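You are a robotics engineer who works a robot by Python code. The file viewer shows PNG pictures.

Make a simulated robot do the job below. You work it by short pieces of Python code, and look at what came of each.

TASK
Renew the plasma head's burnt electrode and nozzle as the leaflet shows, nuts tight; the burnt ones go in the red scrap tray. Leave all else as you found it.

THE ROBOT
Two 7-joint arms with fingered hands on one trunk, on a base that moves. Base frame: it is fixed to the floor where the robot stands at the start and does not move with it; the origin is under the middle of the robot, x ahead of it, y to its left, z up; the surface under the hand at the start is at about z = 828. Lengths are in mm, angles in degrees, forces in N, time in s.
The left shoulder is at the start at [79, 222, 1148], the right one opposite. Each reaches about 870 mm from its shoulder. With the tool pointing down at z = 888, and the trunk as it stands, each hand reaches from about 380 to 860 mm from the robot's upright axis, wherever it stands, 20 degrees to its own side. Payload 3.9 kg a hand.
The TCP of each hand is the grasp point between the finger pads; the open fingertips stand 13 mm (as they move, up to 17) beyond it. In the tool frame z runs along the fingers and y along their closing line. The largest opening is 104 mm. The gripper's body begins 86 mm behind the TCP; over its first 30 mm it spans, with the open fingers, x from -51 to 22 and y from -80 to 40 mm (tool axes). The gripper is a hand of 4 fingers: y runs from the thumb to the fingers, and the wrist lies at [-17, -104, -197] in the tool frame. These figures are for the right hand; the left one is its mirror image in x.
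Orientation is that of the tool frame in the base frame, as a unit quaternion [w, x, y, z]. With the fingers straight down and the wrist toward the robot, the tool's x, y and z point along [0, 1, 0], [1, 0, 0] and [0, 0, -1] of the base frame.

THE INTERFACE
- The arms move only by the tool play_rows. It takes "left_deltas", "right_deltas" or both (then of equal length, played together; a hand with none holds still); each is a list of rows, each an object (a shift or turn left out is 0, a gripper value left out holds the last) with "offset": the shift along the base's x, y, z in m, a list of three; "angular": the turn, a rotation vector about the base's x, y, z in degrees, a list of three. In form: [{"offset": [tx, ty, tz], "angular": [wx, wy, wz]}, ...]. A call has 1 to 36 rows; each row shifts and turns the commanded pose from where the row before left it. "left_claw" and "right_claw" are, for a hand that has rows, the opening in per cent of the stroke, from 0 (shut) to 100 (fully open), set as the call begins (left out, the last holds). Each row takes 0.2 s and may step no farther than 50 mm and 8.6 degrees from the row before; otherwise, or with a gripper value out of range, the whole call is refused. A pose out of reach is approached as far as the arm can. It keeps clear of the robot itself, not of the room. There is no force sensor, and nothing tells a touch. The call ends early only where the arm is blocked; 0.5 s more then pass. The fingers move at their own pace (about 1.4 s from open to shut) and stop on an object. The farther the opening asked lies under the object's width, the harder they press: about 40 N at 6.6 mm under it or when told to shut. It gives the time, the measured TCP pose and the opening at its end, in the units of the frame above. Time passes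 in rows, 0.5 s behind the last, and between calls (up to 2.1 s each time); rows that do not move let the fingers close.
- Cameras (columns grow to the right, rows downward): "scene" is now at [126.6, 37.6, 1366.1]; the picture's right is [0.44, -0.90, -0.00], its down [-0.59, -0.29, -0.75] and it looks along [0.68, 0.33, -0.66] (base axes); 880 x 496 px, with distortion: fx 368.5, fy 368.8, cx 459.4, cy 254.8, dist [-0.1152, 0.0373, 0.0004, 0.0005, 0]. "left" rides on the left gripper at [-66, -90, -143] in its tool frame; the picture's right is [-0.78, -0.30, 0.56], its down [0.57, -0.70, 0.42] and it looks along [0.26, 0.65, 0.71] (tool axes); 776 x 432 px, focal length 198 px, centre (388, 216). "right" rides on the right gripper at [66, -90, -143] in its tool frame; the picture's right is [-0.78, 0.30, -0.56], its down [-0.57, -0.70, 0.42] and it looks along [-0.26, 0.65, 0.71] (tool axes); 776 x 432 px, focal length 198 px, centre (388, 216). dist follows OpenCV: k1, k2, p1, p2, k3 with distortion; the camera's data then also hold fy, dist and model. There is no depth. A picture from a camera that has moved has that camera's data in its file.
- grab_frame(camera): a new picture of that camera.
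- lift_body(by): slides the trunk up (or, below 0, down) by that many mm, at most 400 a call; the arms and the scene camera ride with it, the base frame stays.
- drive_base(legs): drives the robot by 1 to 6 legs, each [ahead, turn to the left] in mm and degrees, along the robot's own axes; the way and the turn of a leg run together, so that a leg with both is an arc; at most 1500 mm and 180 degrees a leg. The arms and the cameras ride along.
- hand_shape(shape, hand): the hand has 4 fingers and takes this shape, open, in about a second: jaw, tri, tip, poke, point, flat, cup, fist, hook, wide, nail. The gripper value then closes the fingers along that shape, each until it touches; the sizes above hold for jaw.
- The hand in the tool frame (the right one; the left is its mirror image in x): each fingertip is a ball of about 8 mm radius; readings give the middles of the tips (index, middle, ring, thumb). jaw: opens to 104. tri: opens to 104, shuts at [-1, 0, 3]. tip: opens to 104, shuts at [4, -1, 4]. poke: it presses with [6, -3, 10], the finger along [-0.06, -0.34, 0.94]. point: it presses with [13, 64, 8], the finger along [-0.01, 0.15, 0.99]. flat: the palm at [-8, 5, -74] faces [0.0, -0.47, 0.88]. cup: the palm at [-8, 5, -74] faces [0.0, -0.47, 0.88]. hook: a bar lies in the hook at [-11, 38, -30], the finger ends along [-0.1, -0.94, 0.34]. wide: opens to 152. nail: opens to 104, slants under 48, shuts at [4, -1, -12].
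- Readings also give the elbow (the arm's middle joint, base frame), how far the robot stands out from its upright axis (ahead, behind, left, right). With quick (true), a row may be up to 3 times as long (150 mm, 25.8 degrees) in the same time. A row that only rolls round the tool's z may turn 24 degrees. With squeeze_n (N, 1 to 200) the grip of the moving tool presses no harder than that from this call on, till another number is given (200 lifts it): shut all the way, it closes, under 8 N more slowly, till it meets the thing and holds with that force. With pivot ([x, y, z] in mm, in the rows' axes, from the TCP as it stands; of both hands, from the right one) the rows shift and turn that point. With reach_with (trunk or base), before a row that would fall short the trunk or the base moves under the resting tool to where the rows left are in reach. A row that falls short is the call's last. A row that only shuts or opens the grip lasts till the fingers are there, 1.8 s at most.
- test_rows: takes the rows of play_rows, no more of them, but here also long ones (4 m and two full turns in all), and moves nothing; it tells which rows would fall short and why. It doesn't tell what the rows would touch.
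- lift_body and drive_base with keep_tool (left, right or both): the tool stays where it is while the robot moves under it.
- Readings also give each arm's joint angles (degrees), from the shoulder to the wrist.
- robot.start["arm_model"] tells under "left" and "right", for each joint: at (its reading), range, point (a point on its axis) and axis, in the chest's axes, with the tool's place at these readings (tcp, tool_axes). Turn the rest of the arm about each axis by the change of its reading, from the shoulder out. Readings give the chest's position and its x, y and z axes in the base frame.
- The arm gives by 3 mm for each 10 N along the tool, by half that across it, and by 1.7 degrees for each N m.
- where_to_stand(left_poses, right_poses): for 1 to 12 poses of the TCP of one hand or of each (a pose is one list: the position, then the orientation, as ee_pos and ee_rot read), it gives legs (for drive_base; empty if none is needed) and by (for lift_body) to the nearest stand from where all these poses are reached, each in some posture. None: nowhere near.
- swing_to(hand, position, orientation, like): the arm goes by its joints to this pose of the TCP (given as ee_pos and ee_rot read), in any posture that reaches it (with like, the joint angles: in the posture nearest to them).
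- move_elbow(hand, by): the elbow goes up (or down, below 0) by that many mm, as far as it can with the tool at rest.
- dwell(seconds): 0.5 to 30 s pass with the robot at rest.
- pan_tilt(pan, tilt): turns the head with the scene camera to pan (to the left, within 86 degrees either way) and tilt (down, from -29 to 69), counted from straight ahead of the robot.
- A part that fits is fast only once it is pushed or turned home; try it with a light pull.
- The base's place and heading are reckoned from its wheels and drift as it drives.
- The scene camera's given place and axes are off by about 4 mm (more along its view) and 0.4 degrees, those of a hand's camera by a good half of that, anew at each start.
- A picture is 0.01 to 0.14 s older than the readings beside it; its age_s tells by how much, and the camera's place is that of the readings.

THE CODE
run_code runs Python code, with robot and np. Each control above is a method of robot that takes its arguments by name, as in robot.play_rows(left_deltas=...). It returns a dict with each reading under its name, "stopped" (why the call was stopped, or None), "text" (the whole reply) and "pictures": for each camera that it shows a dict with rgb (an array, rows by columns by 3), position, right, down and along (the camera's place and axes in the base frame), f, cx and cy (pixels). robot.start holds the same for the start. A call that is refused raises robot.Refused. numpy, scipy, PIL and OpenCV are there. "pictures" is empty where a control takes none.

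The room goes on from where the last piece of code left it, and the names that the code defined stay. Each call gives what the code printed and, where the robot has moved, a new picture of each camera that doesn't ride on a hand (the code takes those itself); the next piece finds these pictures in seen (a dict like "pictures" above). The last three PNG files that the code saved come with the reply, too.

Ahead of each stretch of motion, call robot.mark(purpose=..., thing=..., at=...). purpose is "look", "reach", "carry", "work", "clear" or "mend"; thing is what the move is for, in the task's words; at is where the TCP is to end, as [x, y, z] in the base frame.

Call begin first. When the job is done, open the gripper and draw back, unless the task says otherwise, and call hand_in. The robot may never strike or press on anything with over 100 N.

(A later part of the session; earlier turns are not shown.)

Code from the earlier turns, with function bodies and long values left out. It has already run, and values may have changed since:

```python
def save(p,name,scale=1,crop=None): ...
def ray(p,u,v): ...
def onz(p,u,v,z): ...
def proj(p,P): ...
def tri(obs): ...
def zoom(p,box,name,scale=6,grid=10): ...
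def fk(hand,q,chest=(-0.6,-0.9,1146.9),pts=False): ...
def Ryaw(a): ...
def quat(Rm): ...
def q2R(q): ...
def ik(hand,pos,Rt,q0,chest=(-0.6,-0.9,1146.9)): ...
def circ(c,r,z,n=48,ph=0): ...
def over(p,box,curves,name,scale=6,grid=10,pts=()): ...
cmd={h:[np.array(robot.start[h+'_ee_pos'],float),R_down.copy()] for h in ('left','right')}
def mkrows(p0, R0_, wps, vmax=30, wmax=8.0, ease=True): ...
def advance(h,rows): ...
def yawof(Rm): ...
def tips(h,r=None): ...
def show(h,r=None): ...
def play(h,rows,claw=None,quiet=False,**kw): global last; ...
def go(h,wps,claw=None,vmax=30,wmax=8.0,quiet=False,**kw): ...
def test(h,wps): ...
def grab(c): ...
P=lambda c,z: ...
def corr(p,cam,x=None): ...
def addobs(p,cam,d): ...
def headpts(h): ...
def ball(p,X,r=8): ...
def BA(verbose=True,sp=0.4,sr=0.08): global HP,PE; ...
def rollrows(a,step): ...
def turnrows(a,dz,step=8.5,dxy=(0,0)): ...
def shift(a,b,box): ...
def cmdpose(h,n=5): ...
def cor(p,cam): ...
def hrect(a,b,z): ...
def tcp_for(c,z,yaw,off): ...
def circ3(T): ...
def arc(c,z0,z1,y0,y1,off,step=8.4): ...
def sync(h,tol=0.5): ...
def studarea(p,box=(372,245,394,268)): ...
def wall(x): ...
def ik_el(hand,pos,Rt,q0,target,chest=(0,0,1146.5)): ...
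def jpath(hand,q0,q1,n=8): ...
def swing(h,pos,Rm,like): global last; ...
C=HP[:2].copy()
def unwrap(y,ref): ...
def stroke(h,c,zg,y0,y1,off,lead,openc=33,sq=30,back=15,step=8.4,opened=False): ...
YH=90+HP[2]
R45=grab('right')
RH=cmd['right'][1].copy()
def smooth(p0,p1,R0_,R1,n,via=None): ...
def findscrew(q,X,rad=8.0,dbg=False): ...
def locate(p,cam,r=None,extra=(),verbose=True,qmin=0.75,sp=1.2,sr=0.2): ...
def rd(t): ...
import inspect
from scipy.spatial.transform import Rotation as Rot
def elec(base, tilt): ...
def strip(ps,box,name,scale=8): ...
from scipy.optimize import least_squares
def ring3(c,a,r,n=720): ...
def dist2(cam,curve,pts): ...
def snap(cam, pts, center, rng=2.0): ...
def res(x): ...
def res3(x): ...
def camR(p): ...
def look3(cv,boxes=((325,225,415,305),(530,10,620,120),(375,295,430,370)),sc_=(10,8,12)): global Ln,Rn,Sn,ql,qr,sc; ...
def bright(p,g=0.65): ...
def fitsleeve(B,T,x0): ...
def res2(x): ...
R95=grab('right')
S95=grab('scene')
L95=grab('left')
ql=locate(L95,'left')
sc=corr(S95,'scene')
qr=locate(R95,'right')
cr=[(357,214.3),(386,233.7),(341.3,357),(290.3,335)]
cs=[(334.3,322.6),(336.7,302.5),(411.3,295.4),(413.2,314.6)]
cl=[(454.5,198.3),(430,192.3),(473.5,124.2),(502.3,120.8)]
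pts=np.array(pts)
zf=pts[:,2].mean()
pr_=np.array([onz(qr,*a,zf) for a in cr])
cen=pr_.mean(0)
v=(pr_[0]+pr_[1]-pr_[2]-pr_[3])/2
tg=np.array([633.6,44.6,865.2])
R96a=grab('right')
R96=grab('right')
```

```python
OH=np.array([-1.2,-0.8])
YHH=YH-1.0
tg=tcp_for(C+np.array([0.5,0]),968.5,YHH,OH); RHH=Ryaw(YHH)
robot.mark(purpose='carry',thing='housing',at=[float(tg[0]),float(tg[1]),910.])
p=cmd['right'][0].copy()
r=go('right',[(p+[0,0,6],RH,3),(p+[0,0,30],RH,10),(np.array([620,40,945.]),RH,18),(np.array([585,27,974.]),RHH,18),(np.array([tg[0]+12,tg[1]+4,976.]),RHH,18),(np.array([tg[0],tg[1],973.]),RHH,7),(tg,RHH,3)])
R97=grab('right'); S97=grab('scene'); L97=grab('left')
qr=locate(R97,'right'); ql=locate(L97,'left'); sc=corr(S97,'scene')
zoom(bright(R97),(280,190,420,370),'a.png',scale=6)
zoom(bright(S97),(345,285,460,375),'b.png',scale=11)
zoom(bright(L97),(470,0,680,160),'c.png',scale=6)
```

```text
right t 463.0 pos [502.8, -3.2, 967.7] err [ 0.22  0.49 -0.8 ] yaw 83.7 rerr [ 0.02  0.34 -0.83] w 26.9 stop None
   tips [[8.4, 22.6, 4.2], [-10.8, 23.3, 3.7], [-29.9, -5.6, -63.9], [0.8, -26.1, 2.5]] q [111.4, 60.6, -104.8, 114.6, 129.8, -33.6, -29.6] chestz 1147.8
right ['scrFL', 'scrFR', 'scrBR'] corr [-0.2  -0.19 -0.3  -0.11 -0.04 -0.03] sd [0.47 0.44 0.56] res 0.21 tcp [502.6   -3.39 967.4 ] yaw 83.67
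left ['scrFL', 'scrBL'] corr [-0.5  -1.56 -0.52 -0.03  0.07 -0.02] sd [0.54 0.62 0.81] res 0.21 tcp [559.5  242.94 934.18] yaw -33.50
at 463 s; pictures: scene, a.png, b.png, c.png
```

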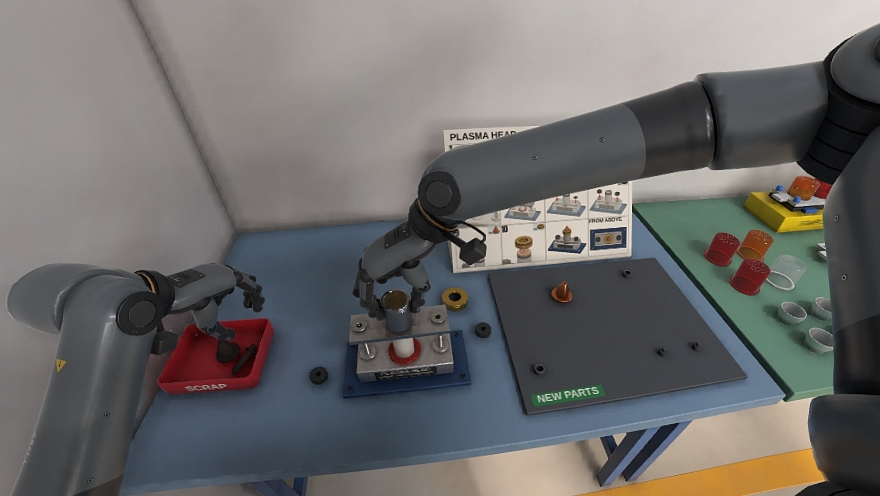

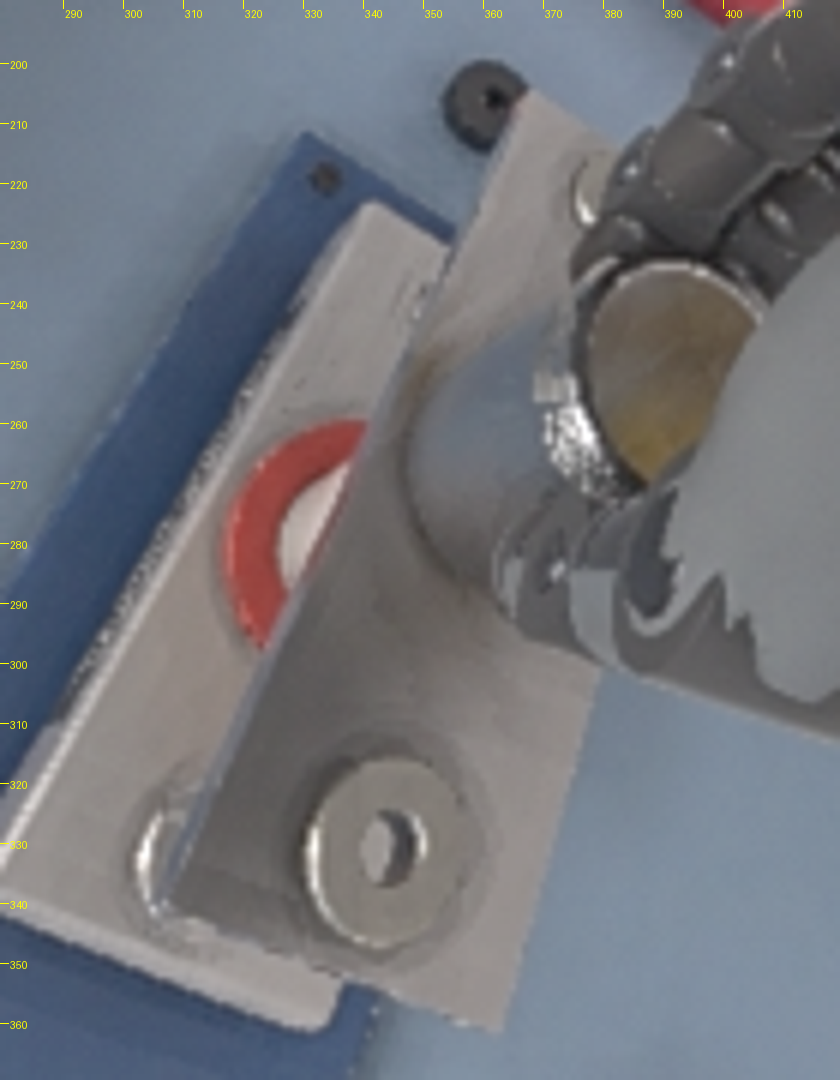

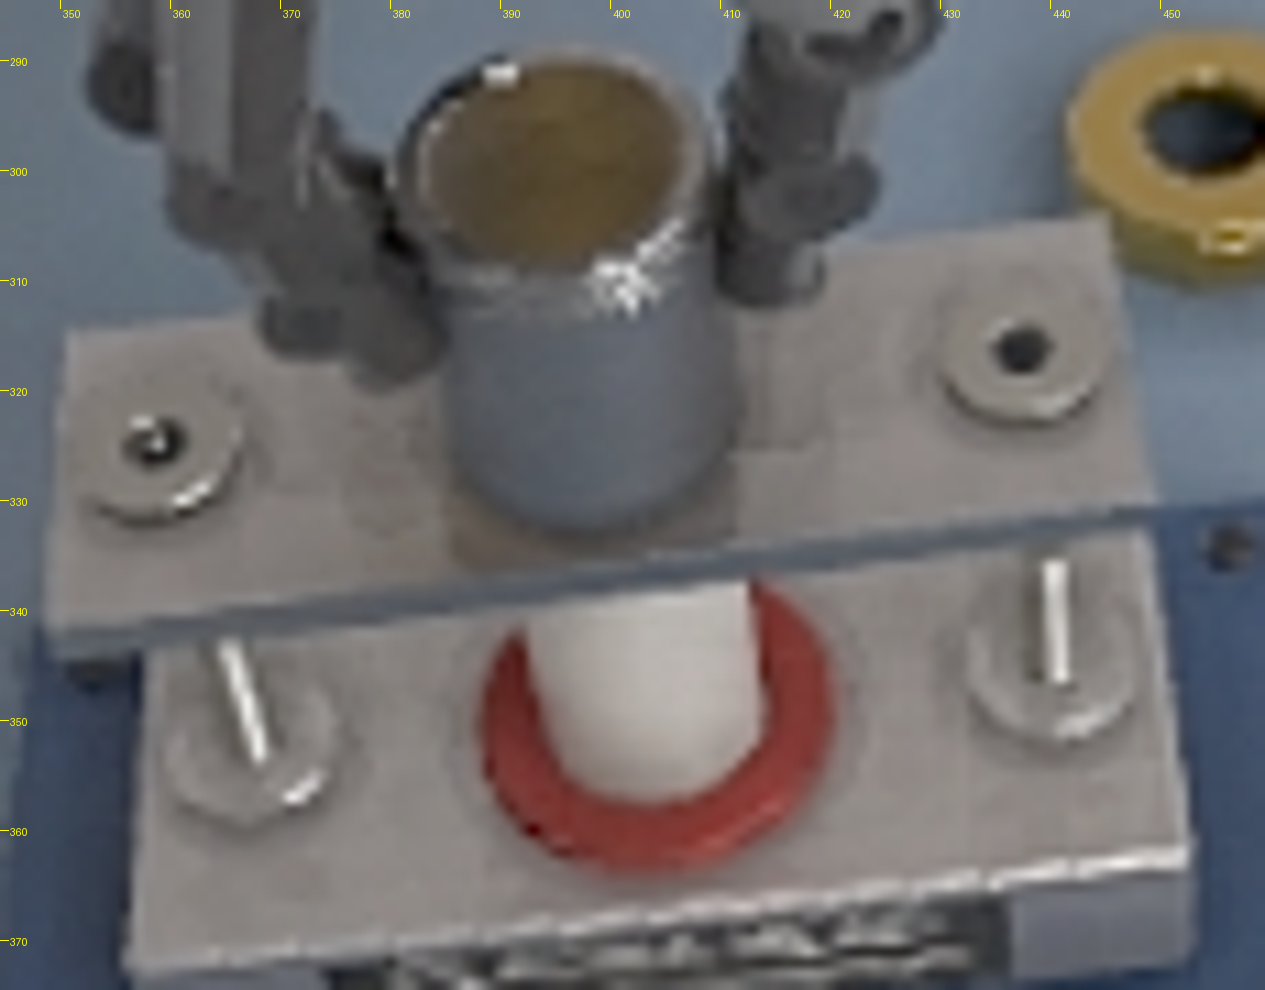

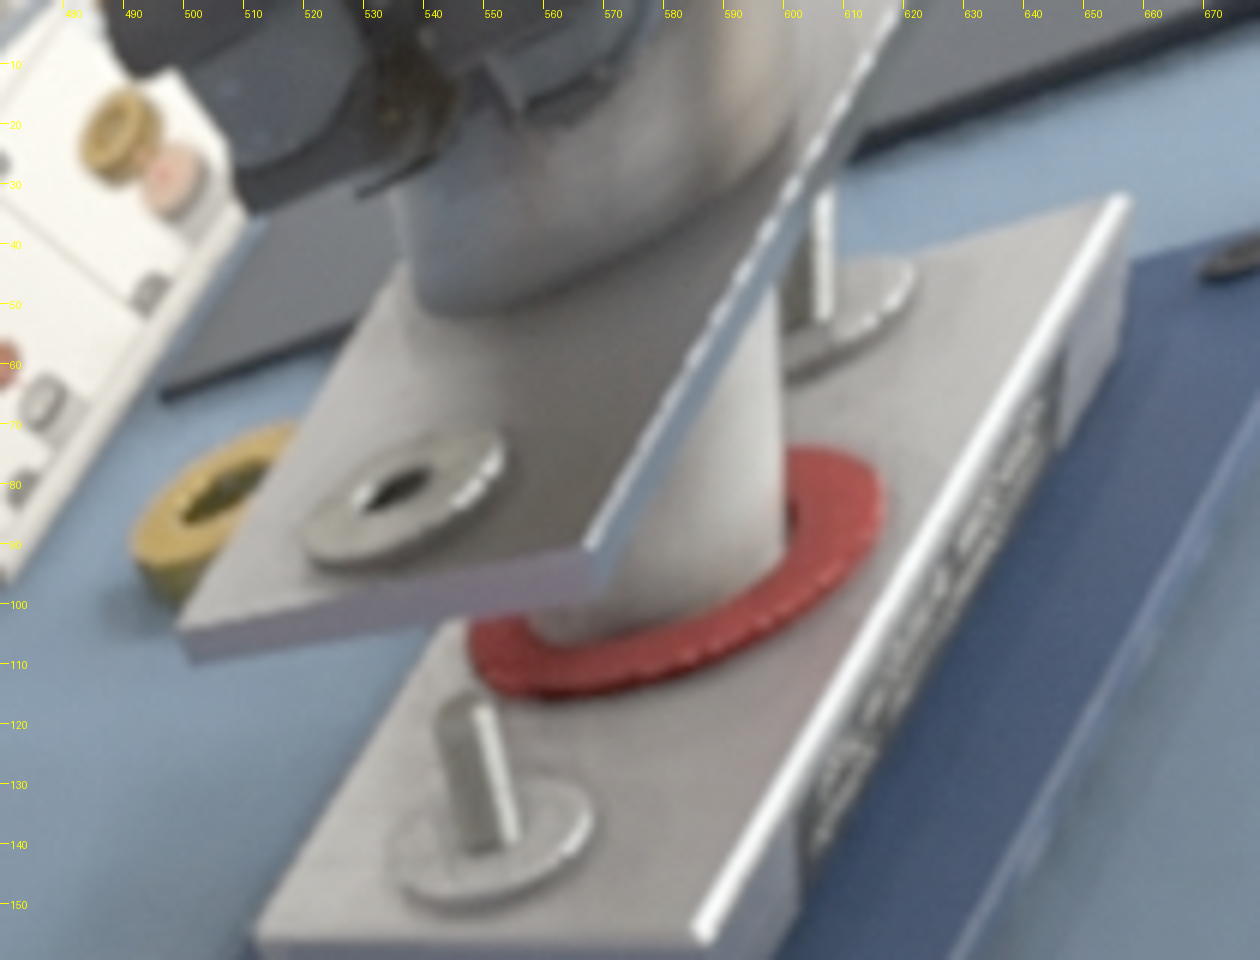

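```python
try:
    sc=locate(S97,'scene')
except Exception as e: print('no',e); sc=corr(S97,'scene')
def hpose(x): return Rot.from_rotvec([x[3],x[4],0]).as_matrix()@Rot.from_rotvec([0,0,x[5]]).as_matrix()
def fithousing(obs,x0,verbose=True):
    def mp(x,k):
        w,l=x[6],x[7]
        return {'FL':(-w,l,0),'BL':(w,l,0),'BR':(w,-l,0),'FR':(-w,-l,0),'T':(0,0,53.5),'WL':(0,59.6,3),'WR':(0,-59.6,3)}[k]
    def res(x):
        Rm=hpose(x); o=[]
        for c_,k,u,v in obs:
            P_=x[:3]+Rm@np.array(mp(x,k)); uv=np.asarray(proj(c_,P_[None]))[0]; o+=list((uv-[u,v])*(0.5 if k[0]=='W' else 1))
        return np.array(o+[(x[6]-25.4)*2,(x[7]-75.4)*2])
    s=least_squares(res,list(x0)+[0,0,np.radians(-4.5),25.4,75.4]); x=s.x
    if verbose: print('top centre',x[:3],'rx,ry,yaw',np.degrees(x[3:6]),x[6:],'res',np.round(s.fun,1))
    return x
obs=[(qr,'FL',367.7,204.2),(qr,'FR',307.5,340.7),(qr,'BR',363,361.3),(sc,'FL',348.8,342),(sc,'BL',350.4,314.6),(sc,'BR',445.3,304),(sc,'FR',449.7,330),(ql,'FL',568,90.8),(ql,'BL',499,104.2),(sc,'T',394.6,299.2)]
xh=fithousing(obs,[503,-4,930])
print(tri([(qr,344.3,331),(sc,437.5,316.2)]),tri([(ql,535,81),(sc,358.6,324.3)]))
Rm=hpose(xh); print([xh[:3]+Rm@np.array([0,s_*59.6,3]) for s_ in (-1,1)], 'mouth',xh[:3]+Rm@np.array([0,0,-6]))
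# sleeve top from the earlier free view
ql95=locate(L95,'left',verbose=False); sc95=corr(S95,'scene'); qr95=locate(R95,'right',verbose=False)
Tp={'l':(ql95,[(548.5,55),(555,58.3),(570,54.7),(590,42),(598.8,31),(592,26.8),(575,31.3),(556,42.5)]),'s':(sc95,[(389.4,327.5),(401,318.5),(410.6,326),(399,334.9)])}
def res4(x):
    o=[]
    for k,(c_,pts) in Tp.items(): o+=list(dist2(c_,ring3(x[:3],[0,0,1],x[3],90),pts))
    return np.array(o)
s4=least_squares(res4,[504,-5,919,16.2]); print(s4.x,np.abs(s4.fun).max())
```

```text
scene ['scrFL', 'scrFR', 'scrBR'] corr [ 0.59  0.03 -0.51  0.05 -0.01 -0.02] sd [1.01 1.06 1.  ] res 0.21 tcp None yaw 0.00
top centre [505.44  -3.12 929.35] rx,ry,yaw [ 0.39 -1.92 -2.65] [25.46 75.01] res [ 0.6  0.1 -0.4  0.3 -0.   0.3 -0.5 -0.3 -0.5  0.2 -0.5  0.1 -0.3 -0.3
  0.3  0.4  0.1 -0.1  0.2 -0.1  0.1 -0.8]
(array([501.29, -63.25, 933.72]), [0.1, 0.1]) (array([509.4 ,  56.71, 934.09]), [0.1, 0.1])
[array([502.59, -62.68, 931.86]), array([508.08,  56.39, 932.85])] mouth [505.64  -3.08 923.36]
[504.62  -4.85 920.12  16.82] 1.0411200047602895
at 463 s; pictures: none, as the robot has not moved
```

```python
Q=Rot.from_rotvec(np.radians([-0.3,1.8,-1.4])).as_matrix()
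mouth=np.array([505.6,-3.1,923.4]); t0=np.array([502.6,-3.4,967.5])
d=np.array([504.1,-4.7,922.2])+Q@(t0-mouth)-t0; print(d)
RHH=Q@cmd['right'][1]
p=cmd['right'][0]+d
r=go('right',[(p,RHH,1.5,1.2)])
def hcurves(x):
    Rm=hpose(x); w,l=25.4,75.2
    f=lambda L_: np.array([x[:3]+Rm@np.array(a) for a in L_])
    th=np.linspace(0,2*np.pi,49)
    cc=lambda cx,cy,cz,r_: f([(cx+r_*np.cos(t),cy+r_*np.sin(t),cz) for t in th])
    return [f([(-w,l,0),(w,l,0),(w,-l,0),(-w,-l,0),(-w,l,0)]),cc(0,0,53.5,20.5),cc(0,59.6,3.5,4.7),cc(0,-59.6,3.5,4.7),cc(0,0,0,20.5)]
def lookH(x):
    global qr,ql,sc,Rn,Sn,Ln
    Rn=grab('right'); Sn=grab('scene'); Ln=grab('left')
    qr=locate(Rn,'right'); ql=locate(Ln,'left',verbose=False); sc=locate(Sn,'scene',verbose=False)
    cv=hcurves(np.array(x,float))
    over(bright(qr),(280,190,420,370),cv,'a.png',scale=6); over(bright(sc),(345,285,460,375),cv,'b.png',scale=11); over(bright(ql),(480,0,660,160),cv,'c.png',scale=6)
lookH([504.1,-4.7,928.2,0,0,np.radians(-4.47)])
```

```text
[-0.12 -1.31 -1.13]
right t 463.7 pos [502.0, -4.6, 967.0] err [-0.47  0.4  -0.37] yaw 82.4 rerr [ 0.26  0.03 -0.7 ] w 26.9 stop None
   tips [[8.4, 22.6, 4.2], [-10.8, 23.3, 3.7], [-29.9, -5.6, -63.9], [0.8, -26.1, 2.5]] q [111.1, 60.5, -104.7, 114.0, 130.5, -34.4, -28.5] chestz 1147.8
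right ['scrFL', 'scrFR', 'scrBR'] corr [ 0.18 -0.61 -0.43 -0.    0.01 -0.01] sd [0.47 0.44 0.57] res 0.12 tcp [502.18  -5.21 966.57] yaw 82.43
at 464 s; pictures: scene, a.png, b.png, c.png
```

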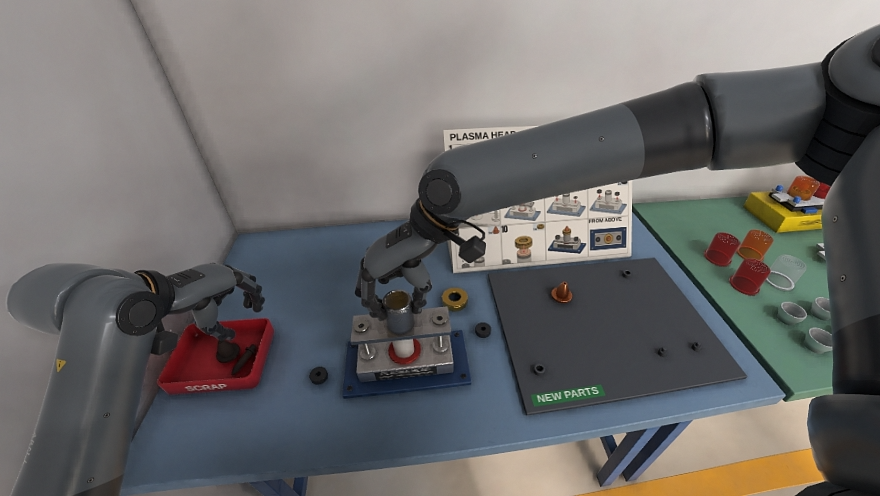

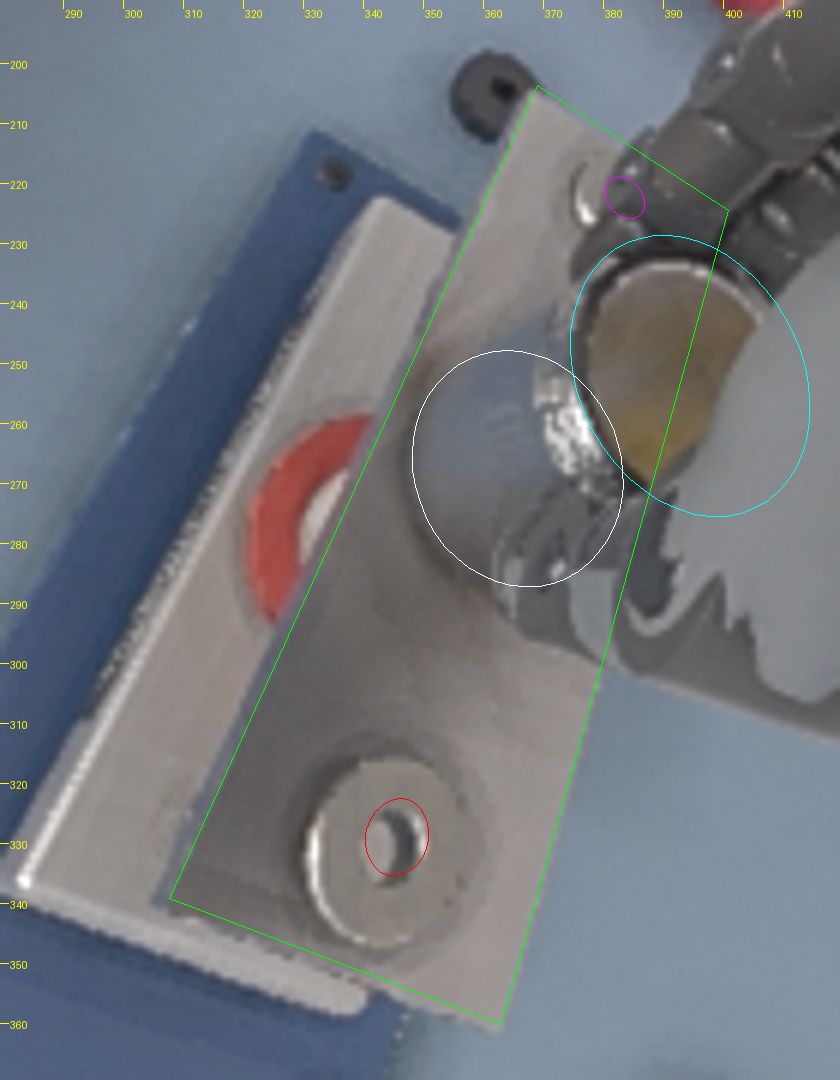

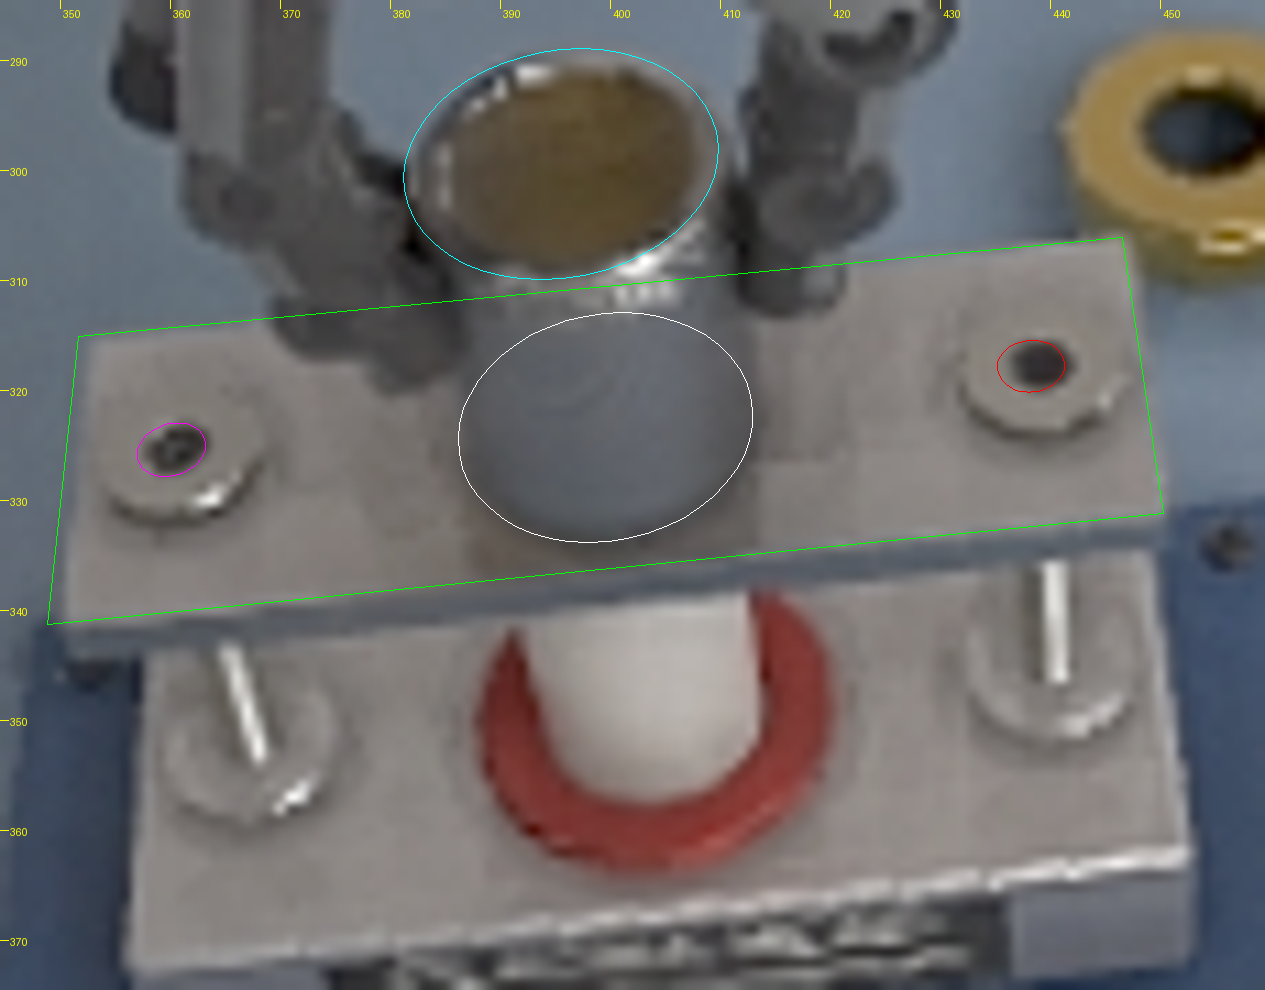

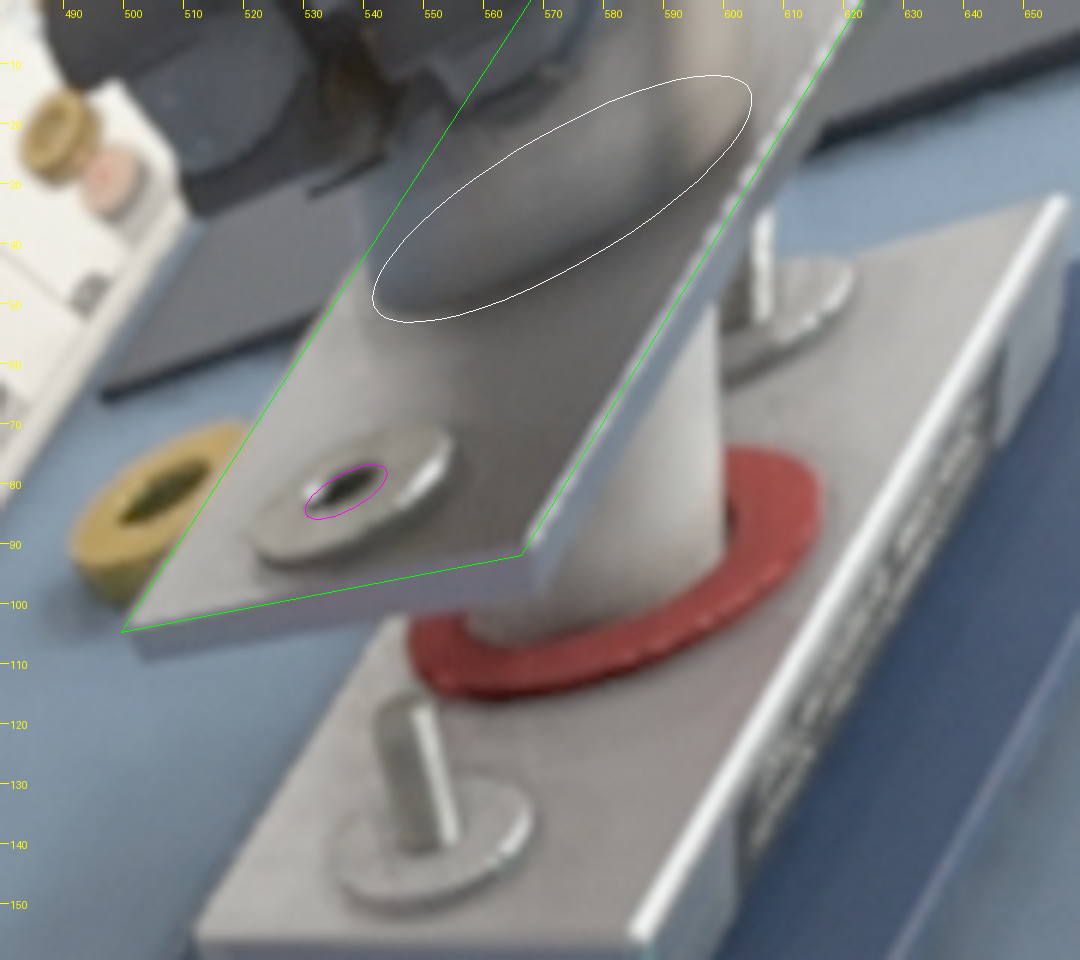

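```python
RHH=Rot.from_rotvec(np.radians([-0.2,0,-0.35])).as_matrix()@cmd['right'][1]
p=cmd['right'][0]+[0,0.9,0]
r=go('right',[(p+[0,0,-0.5],RHH,2),(p+[0,0,-9],RHH,1.8)])
lookH([504.1,-4.7,919.2,0,0,np.radians(-4.47)])
```

```text
right t 465.2 pos [503.8, -3.2, 957.7] err [ 1.33  0.9  -0.67] yaw 82.4 rerr [-0.11  0.07 -0.34] w 26.8 stop None
   tips [[8.4, 22.6, 4.2], [-10.8, 23.3, 3.7], [-29.9, -5.6, -63.9], [1.0, -25.9, 2.9]] q [110.6, 59.5, -105.2, 113.5, 129.7, -34.0, -28.1] chestz 1147.8
right ['scrFL', 'scrFR', 'scrBR'] corr [-1.05 -0.33  0.08 -0.05  0.05  0.08] sd [0.45 0.42 0.55] res 0.08 tcp [502.75  -3.53 957.78] yaw 82.53
at 465 s; pictures: scene, a.png, b.png, c.png
```

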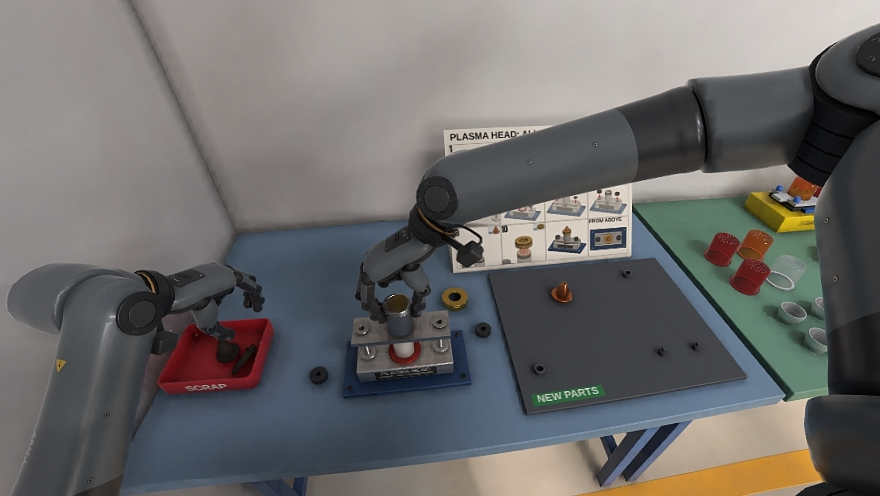

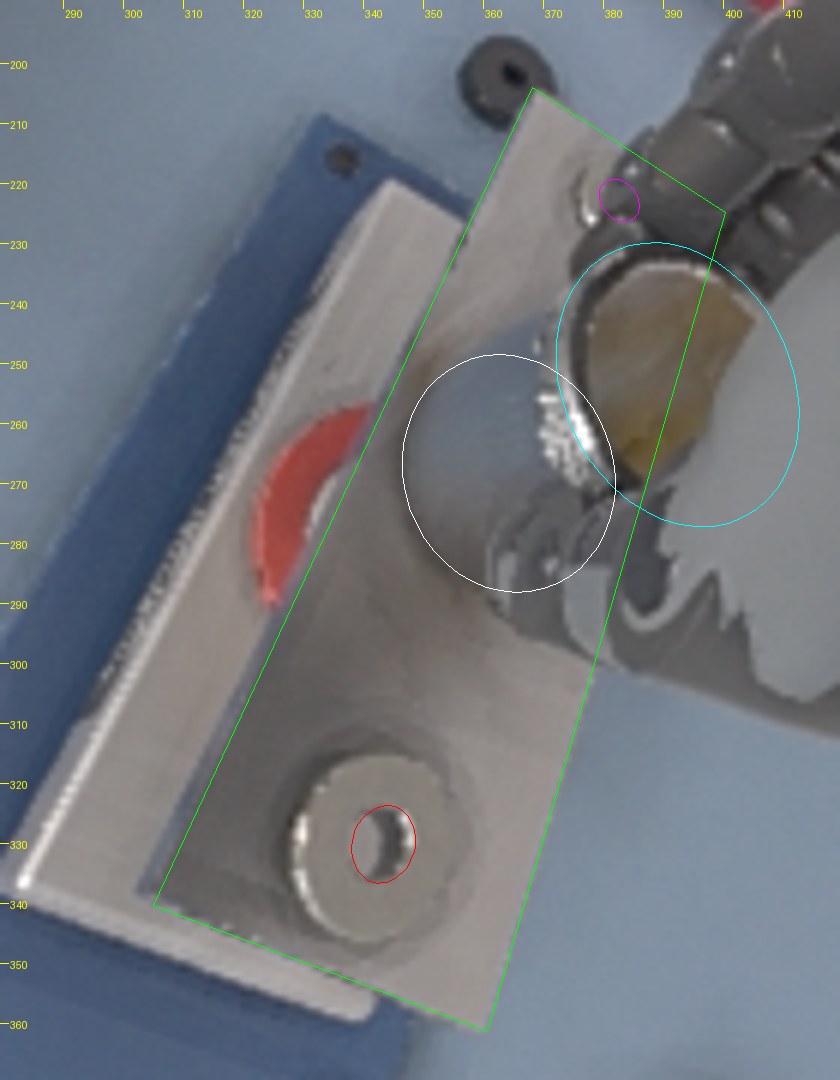

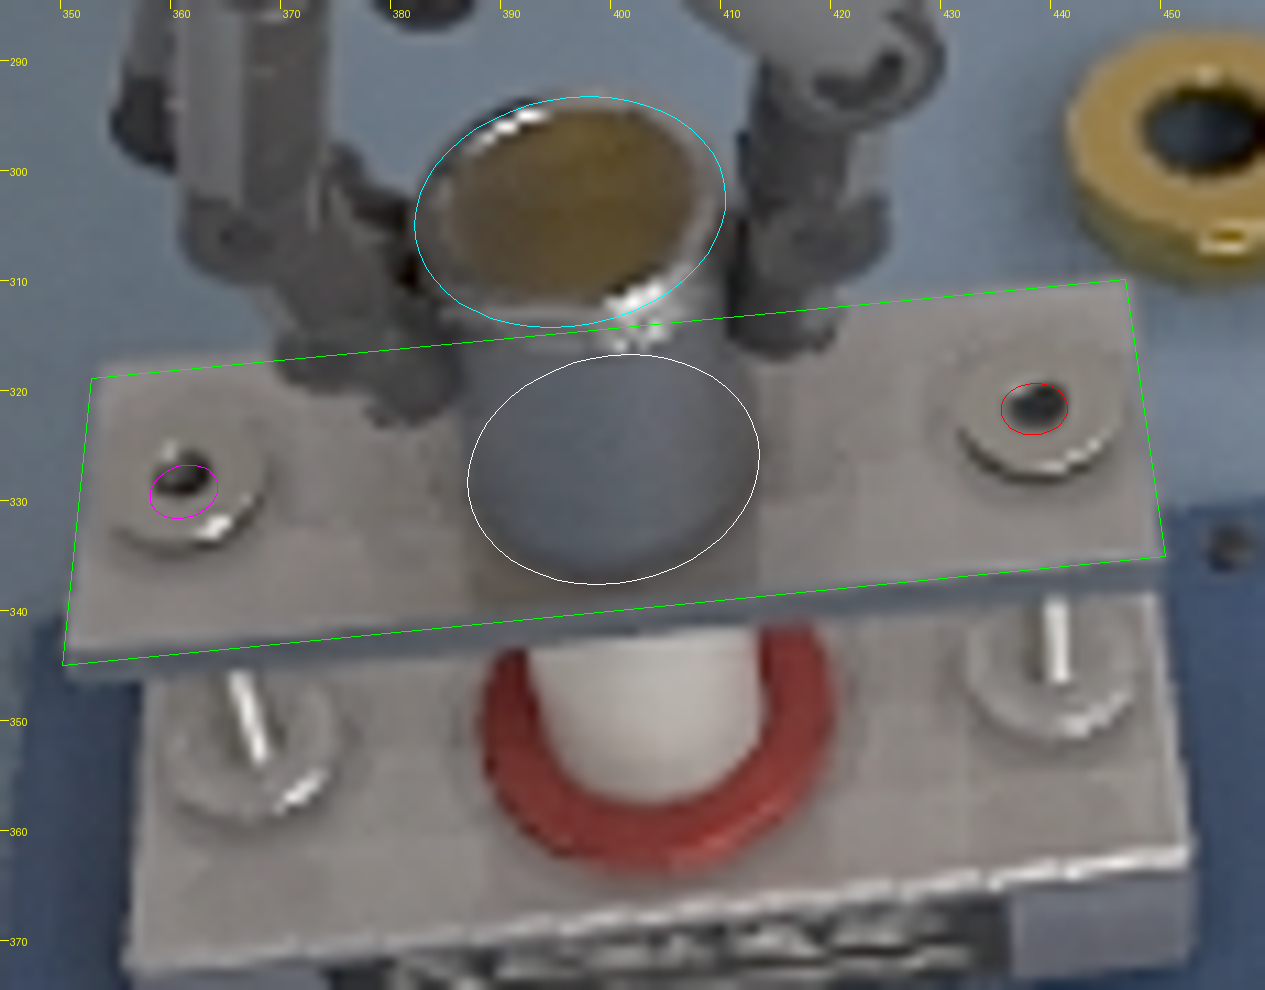

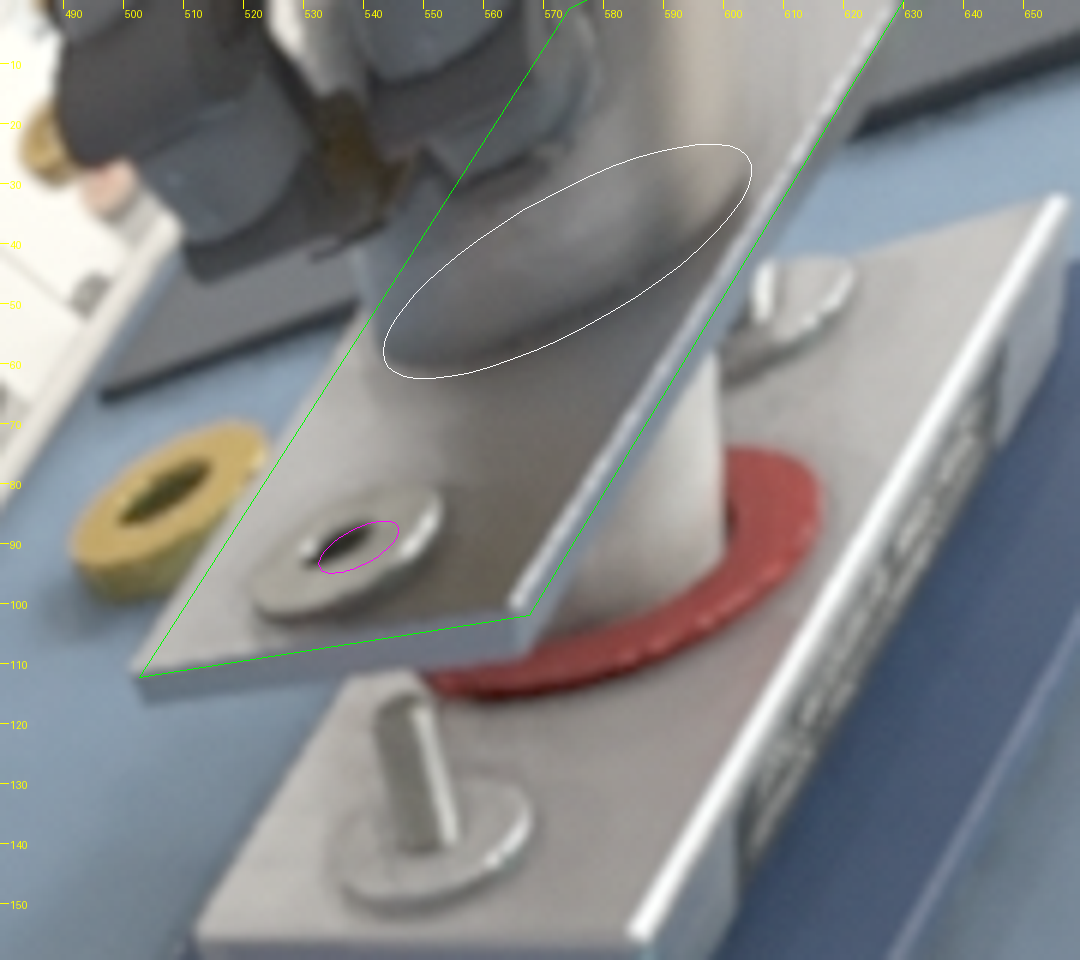

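```python
RHH=Rot.from_rotvec(np.radians([0,-0.3,0.55])).as_matrix()@cmd['right'][1]
p=cmd['right'][0]+[-1.5,0,-18]
r=go('right',[(p,RHH,3)])
lookH([503.2,-4.6,901.7,0,0,np.radians(-4.47)])
```

```text
right t 466.9 pos [500.9, -4.0, 938.5] err [-0.07  0.1  -1.87] yaw 82.4 rerr [-0.11  0.36 -0.89] w 26.8 stop None
   tips [[8.4, 22.6, 4.2], [-10.8, 23.3, 3.7], [-29.9, -5.6, -63.9], [1.0, -25.9, 2.9]] q [109.1, 58.5, -106.3, 113.9, 127.7, -31.7, -27.6] chestz 1147.8
right ['scrFL', 'scrFR', 'scrBR'] corr [-0.32 -1.05 -0.21 -0.17 -0.04 -0.04] sd [0.4  0.36 0.5 ] res 0.21 tcp [500.58  -5.05 938.29] yaw 82.40
at 467 s; pictures: scene, a.png, b.png, c.png
```

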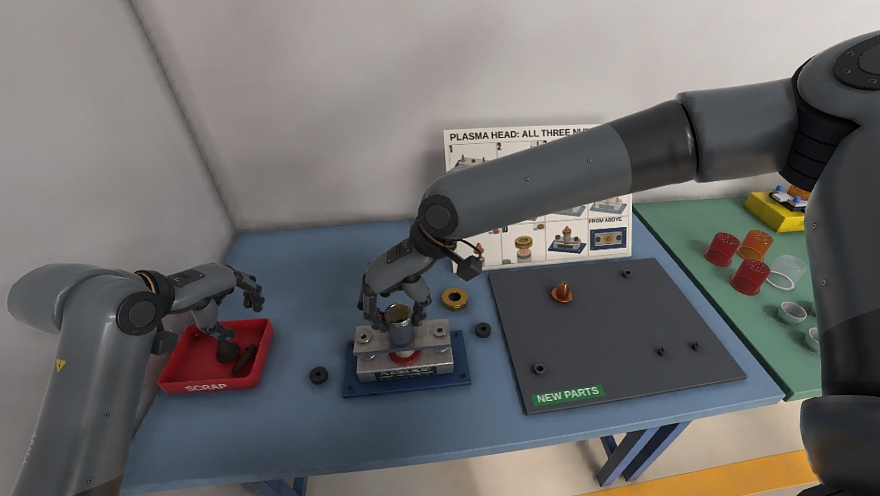

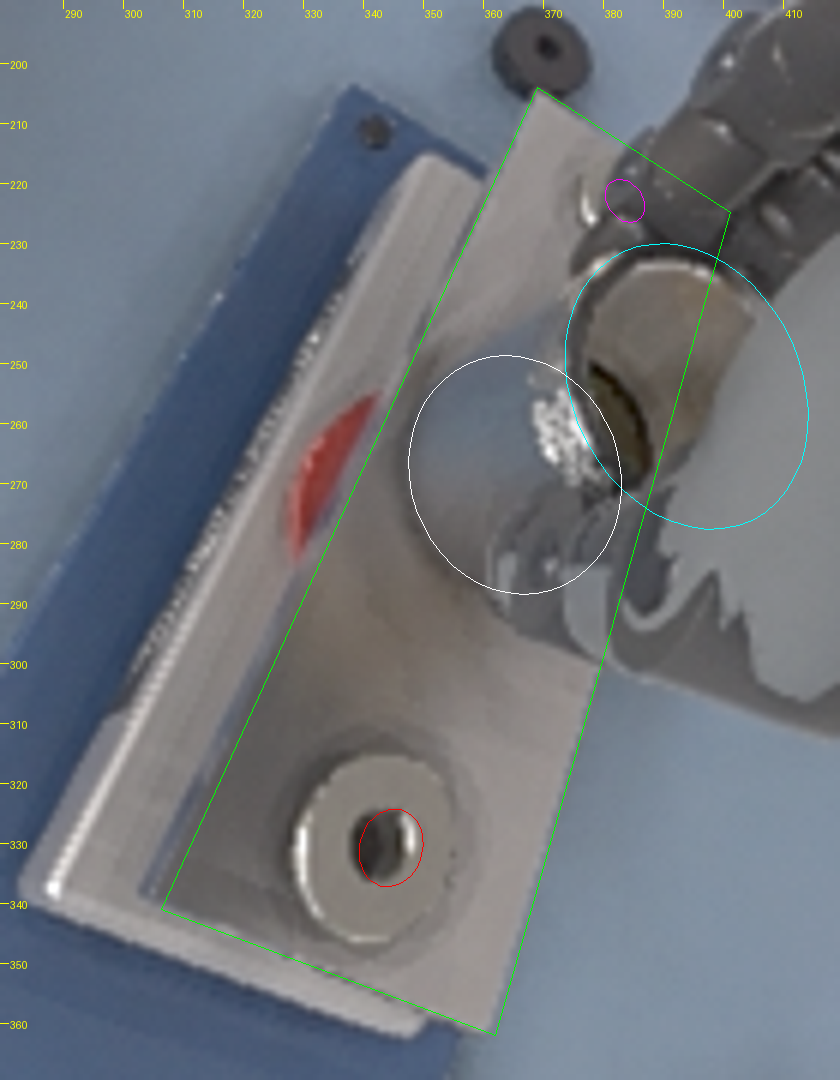

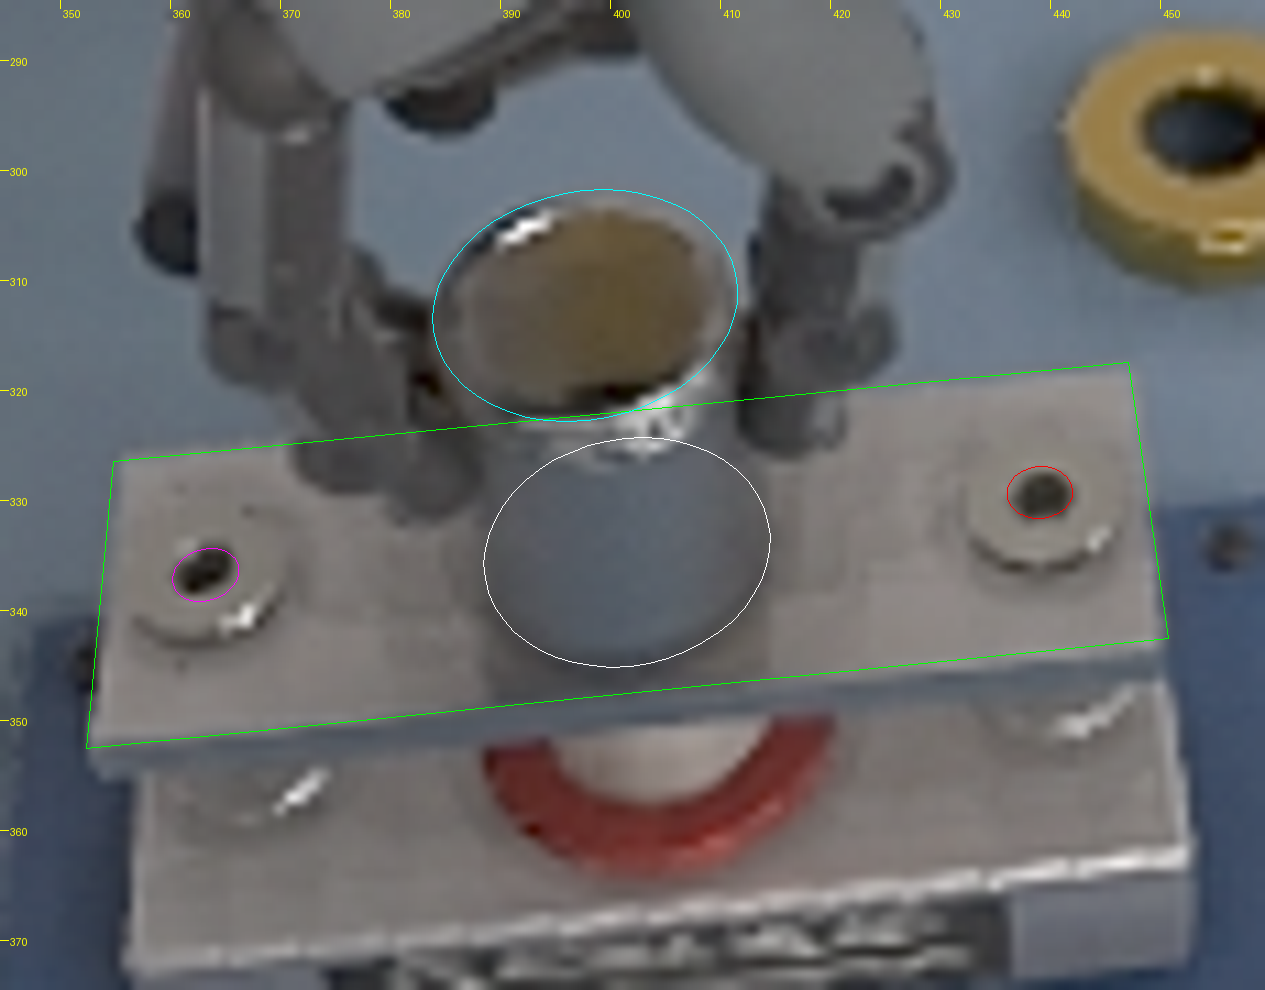

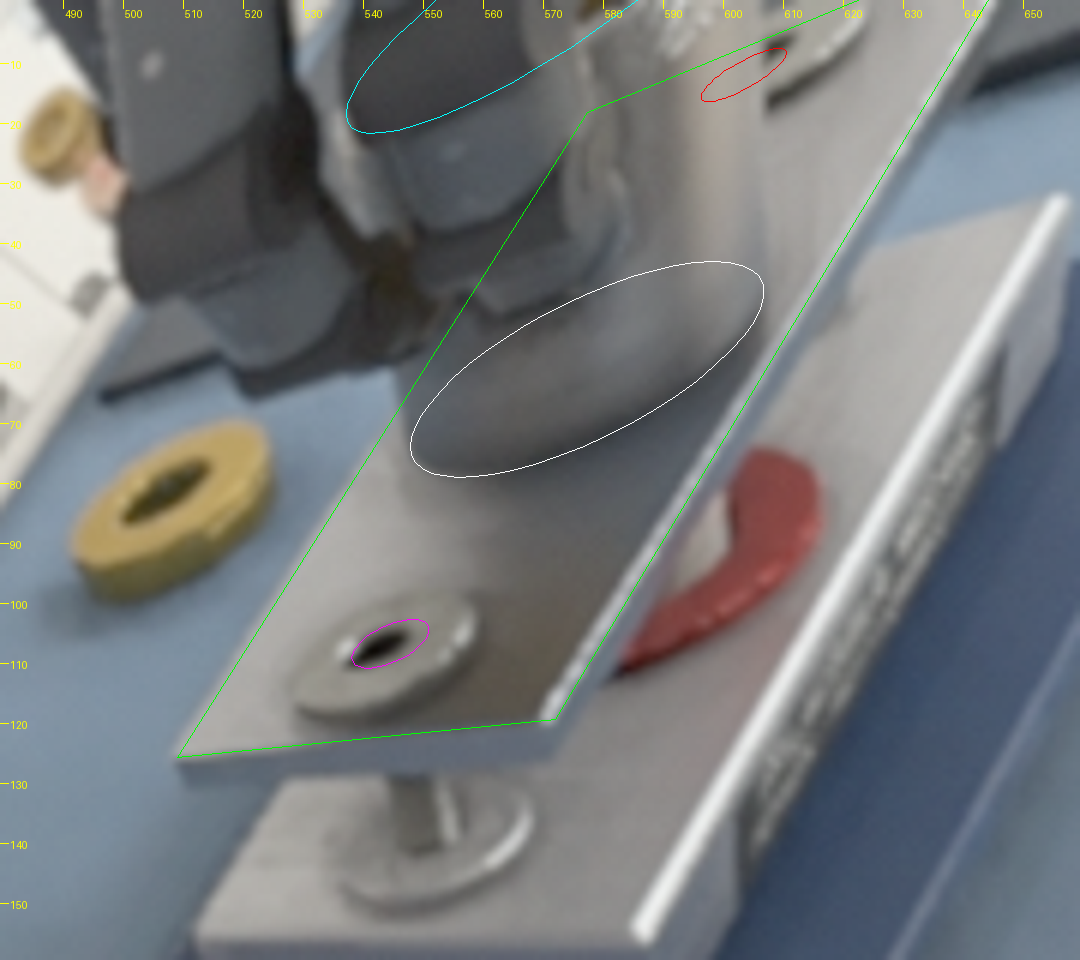

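```python
RHH=Rot.from_rotvec(np.radians([0,0,0.8])).as_matrix()@cmd['right'][1]
p=cmd['right'][0]+[0.1,0,0]
r=go('right',[(p+[0,0,-0.8],RHH,2),(p+[0,0,-15],RHH,2)])
lookH([503.2,-4.6,886.7,0,0,np.radians(-4.47)])
```

```text
right t 468.9 pos [501.5, -3.4, 924.6] err [ 0.43  0.7  -0.77] yaw 83.2 rerr [-0.09  0.48 -0.89] w 26.8 stop None
   tips [[8.4, 22.6, 4.2], [-10.8, 23.3, 3.7], [-29.9, -5.6, -63.9], [0.5, -26.5, 3.4]] q [108.1, 57.4, -107.1, 113.2, 128.0, -30.7, -29.6] chestz 1147.4
right ['scrFL', 'scrFR', 'scrBR'] corr [-0.99 -0.37 -0.92 -0.08  0.02  0.06] sd [0.36 0.32 0.47] res 0.10 tcp [500.51  -3.77 923.68] yaw 83.30
at 469 s; pictures: scene, a.png, b.png, c.png
```

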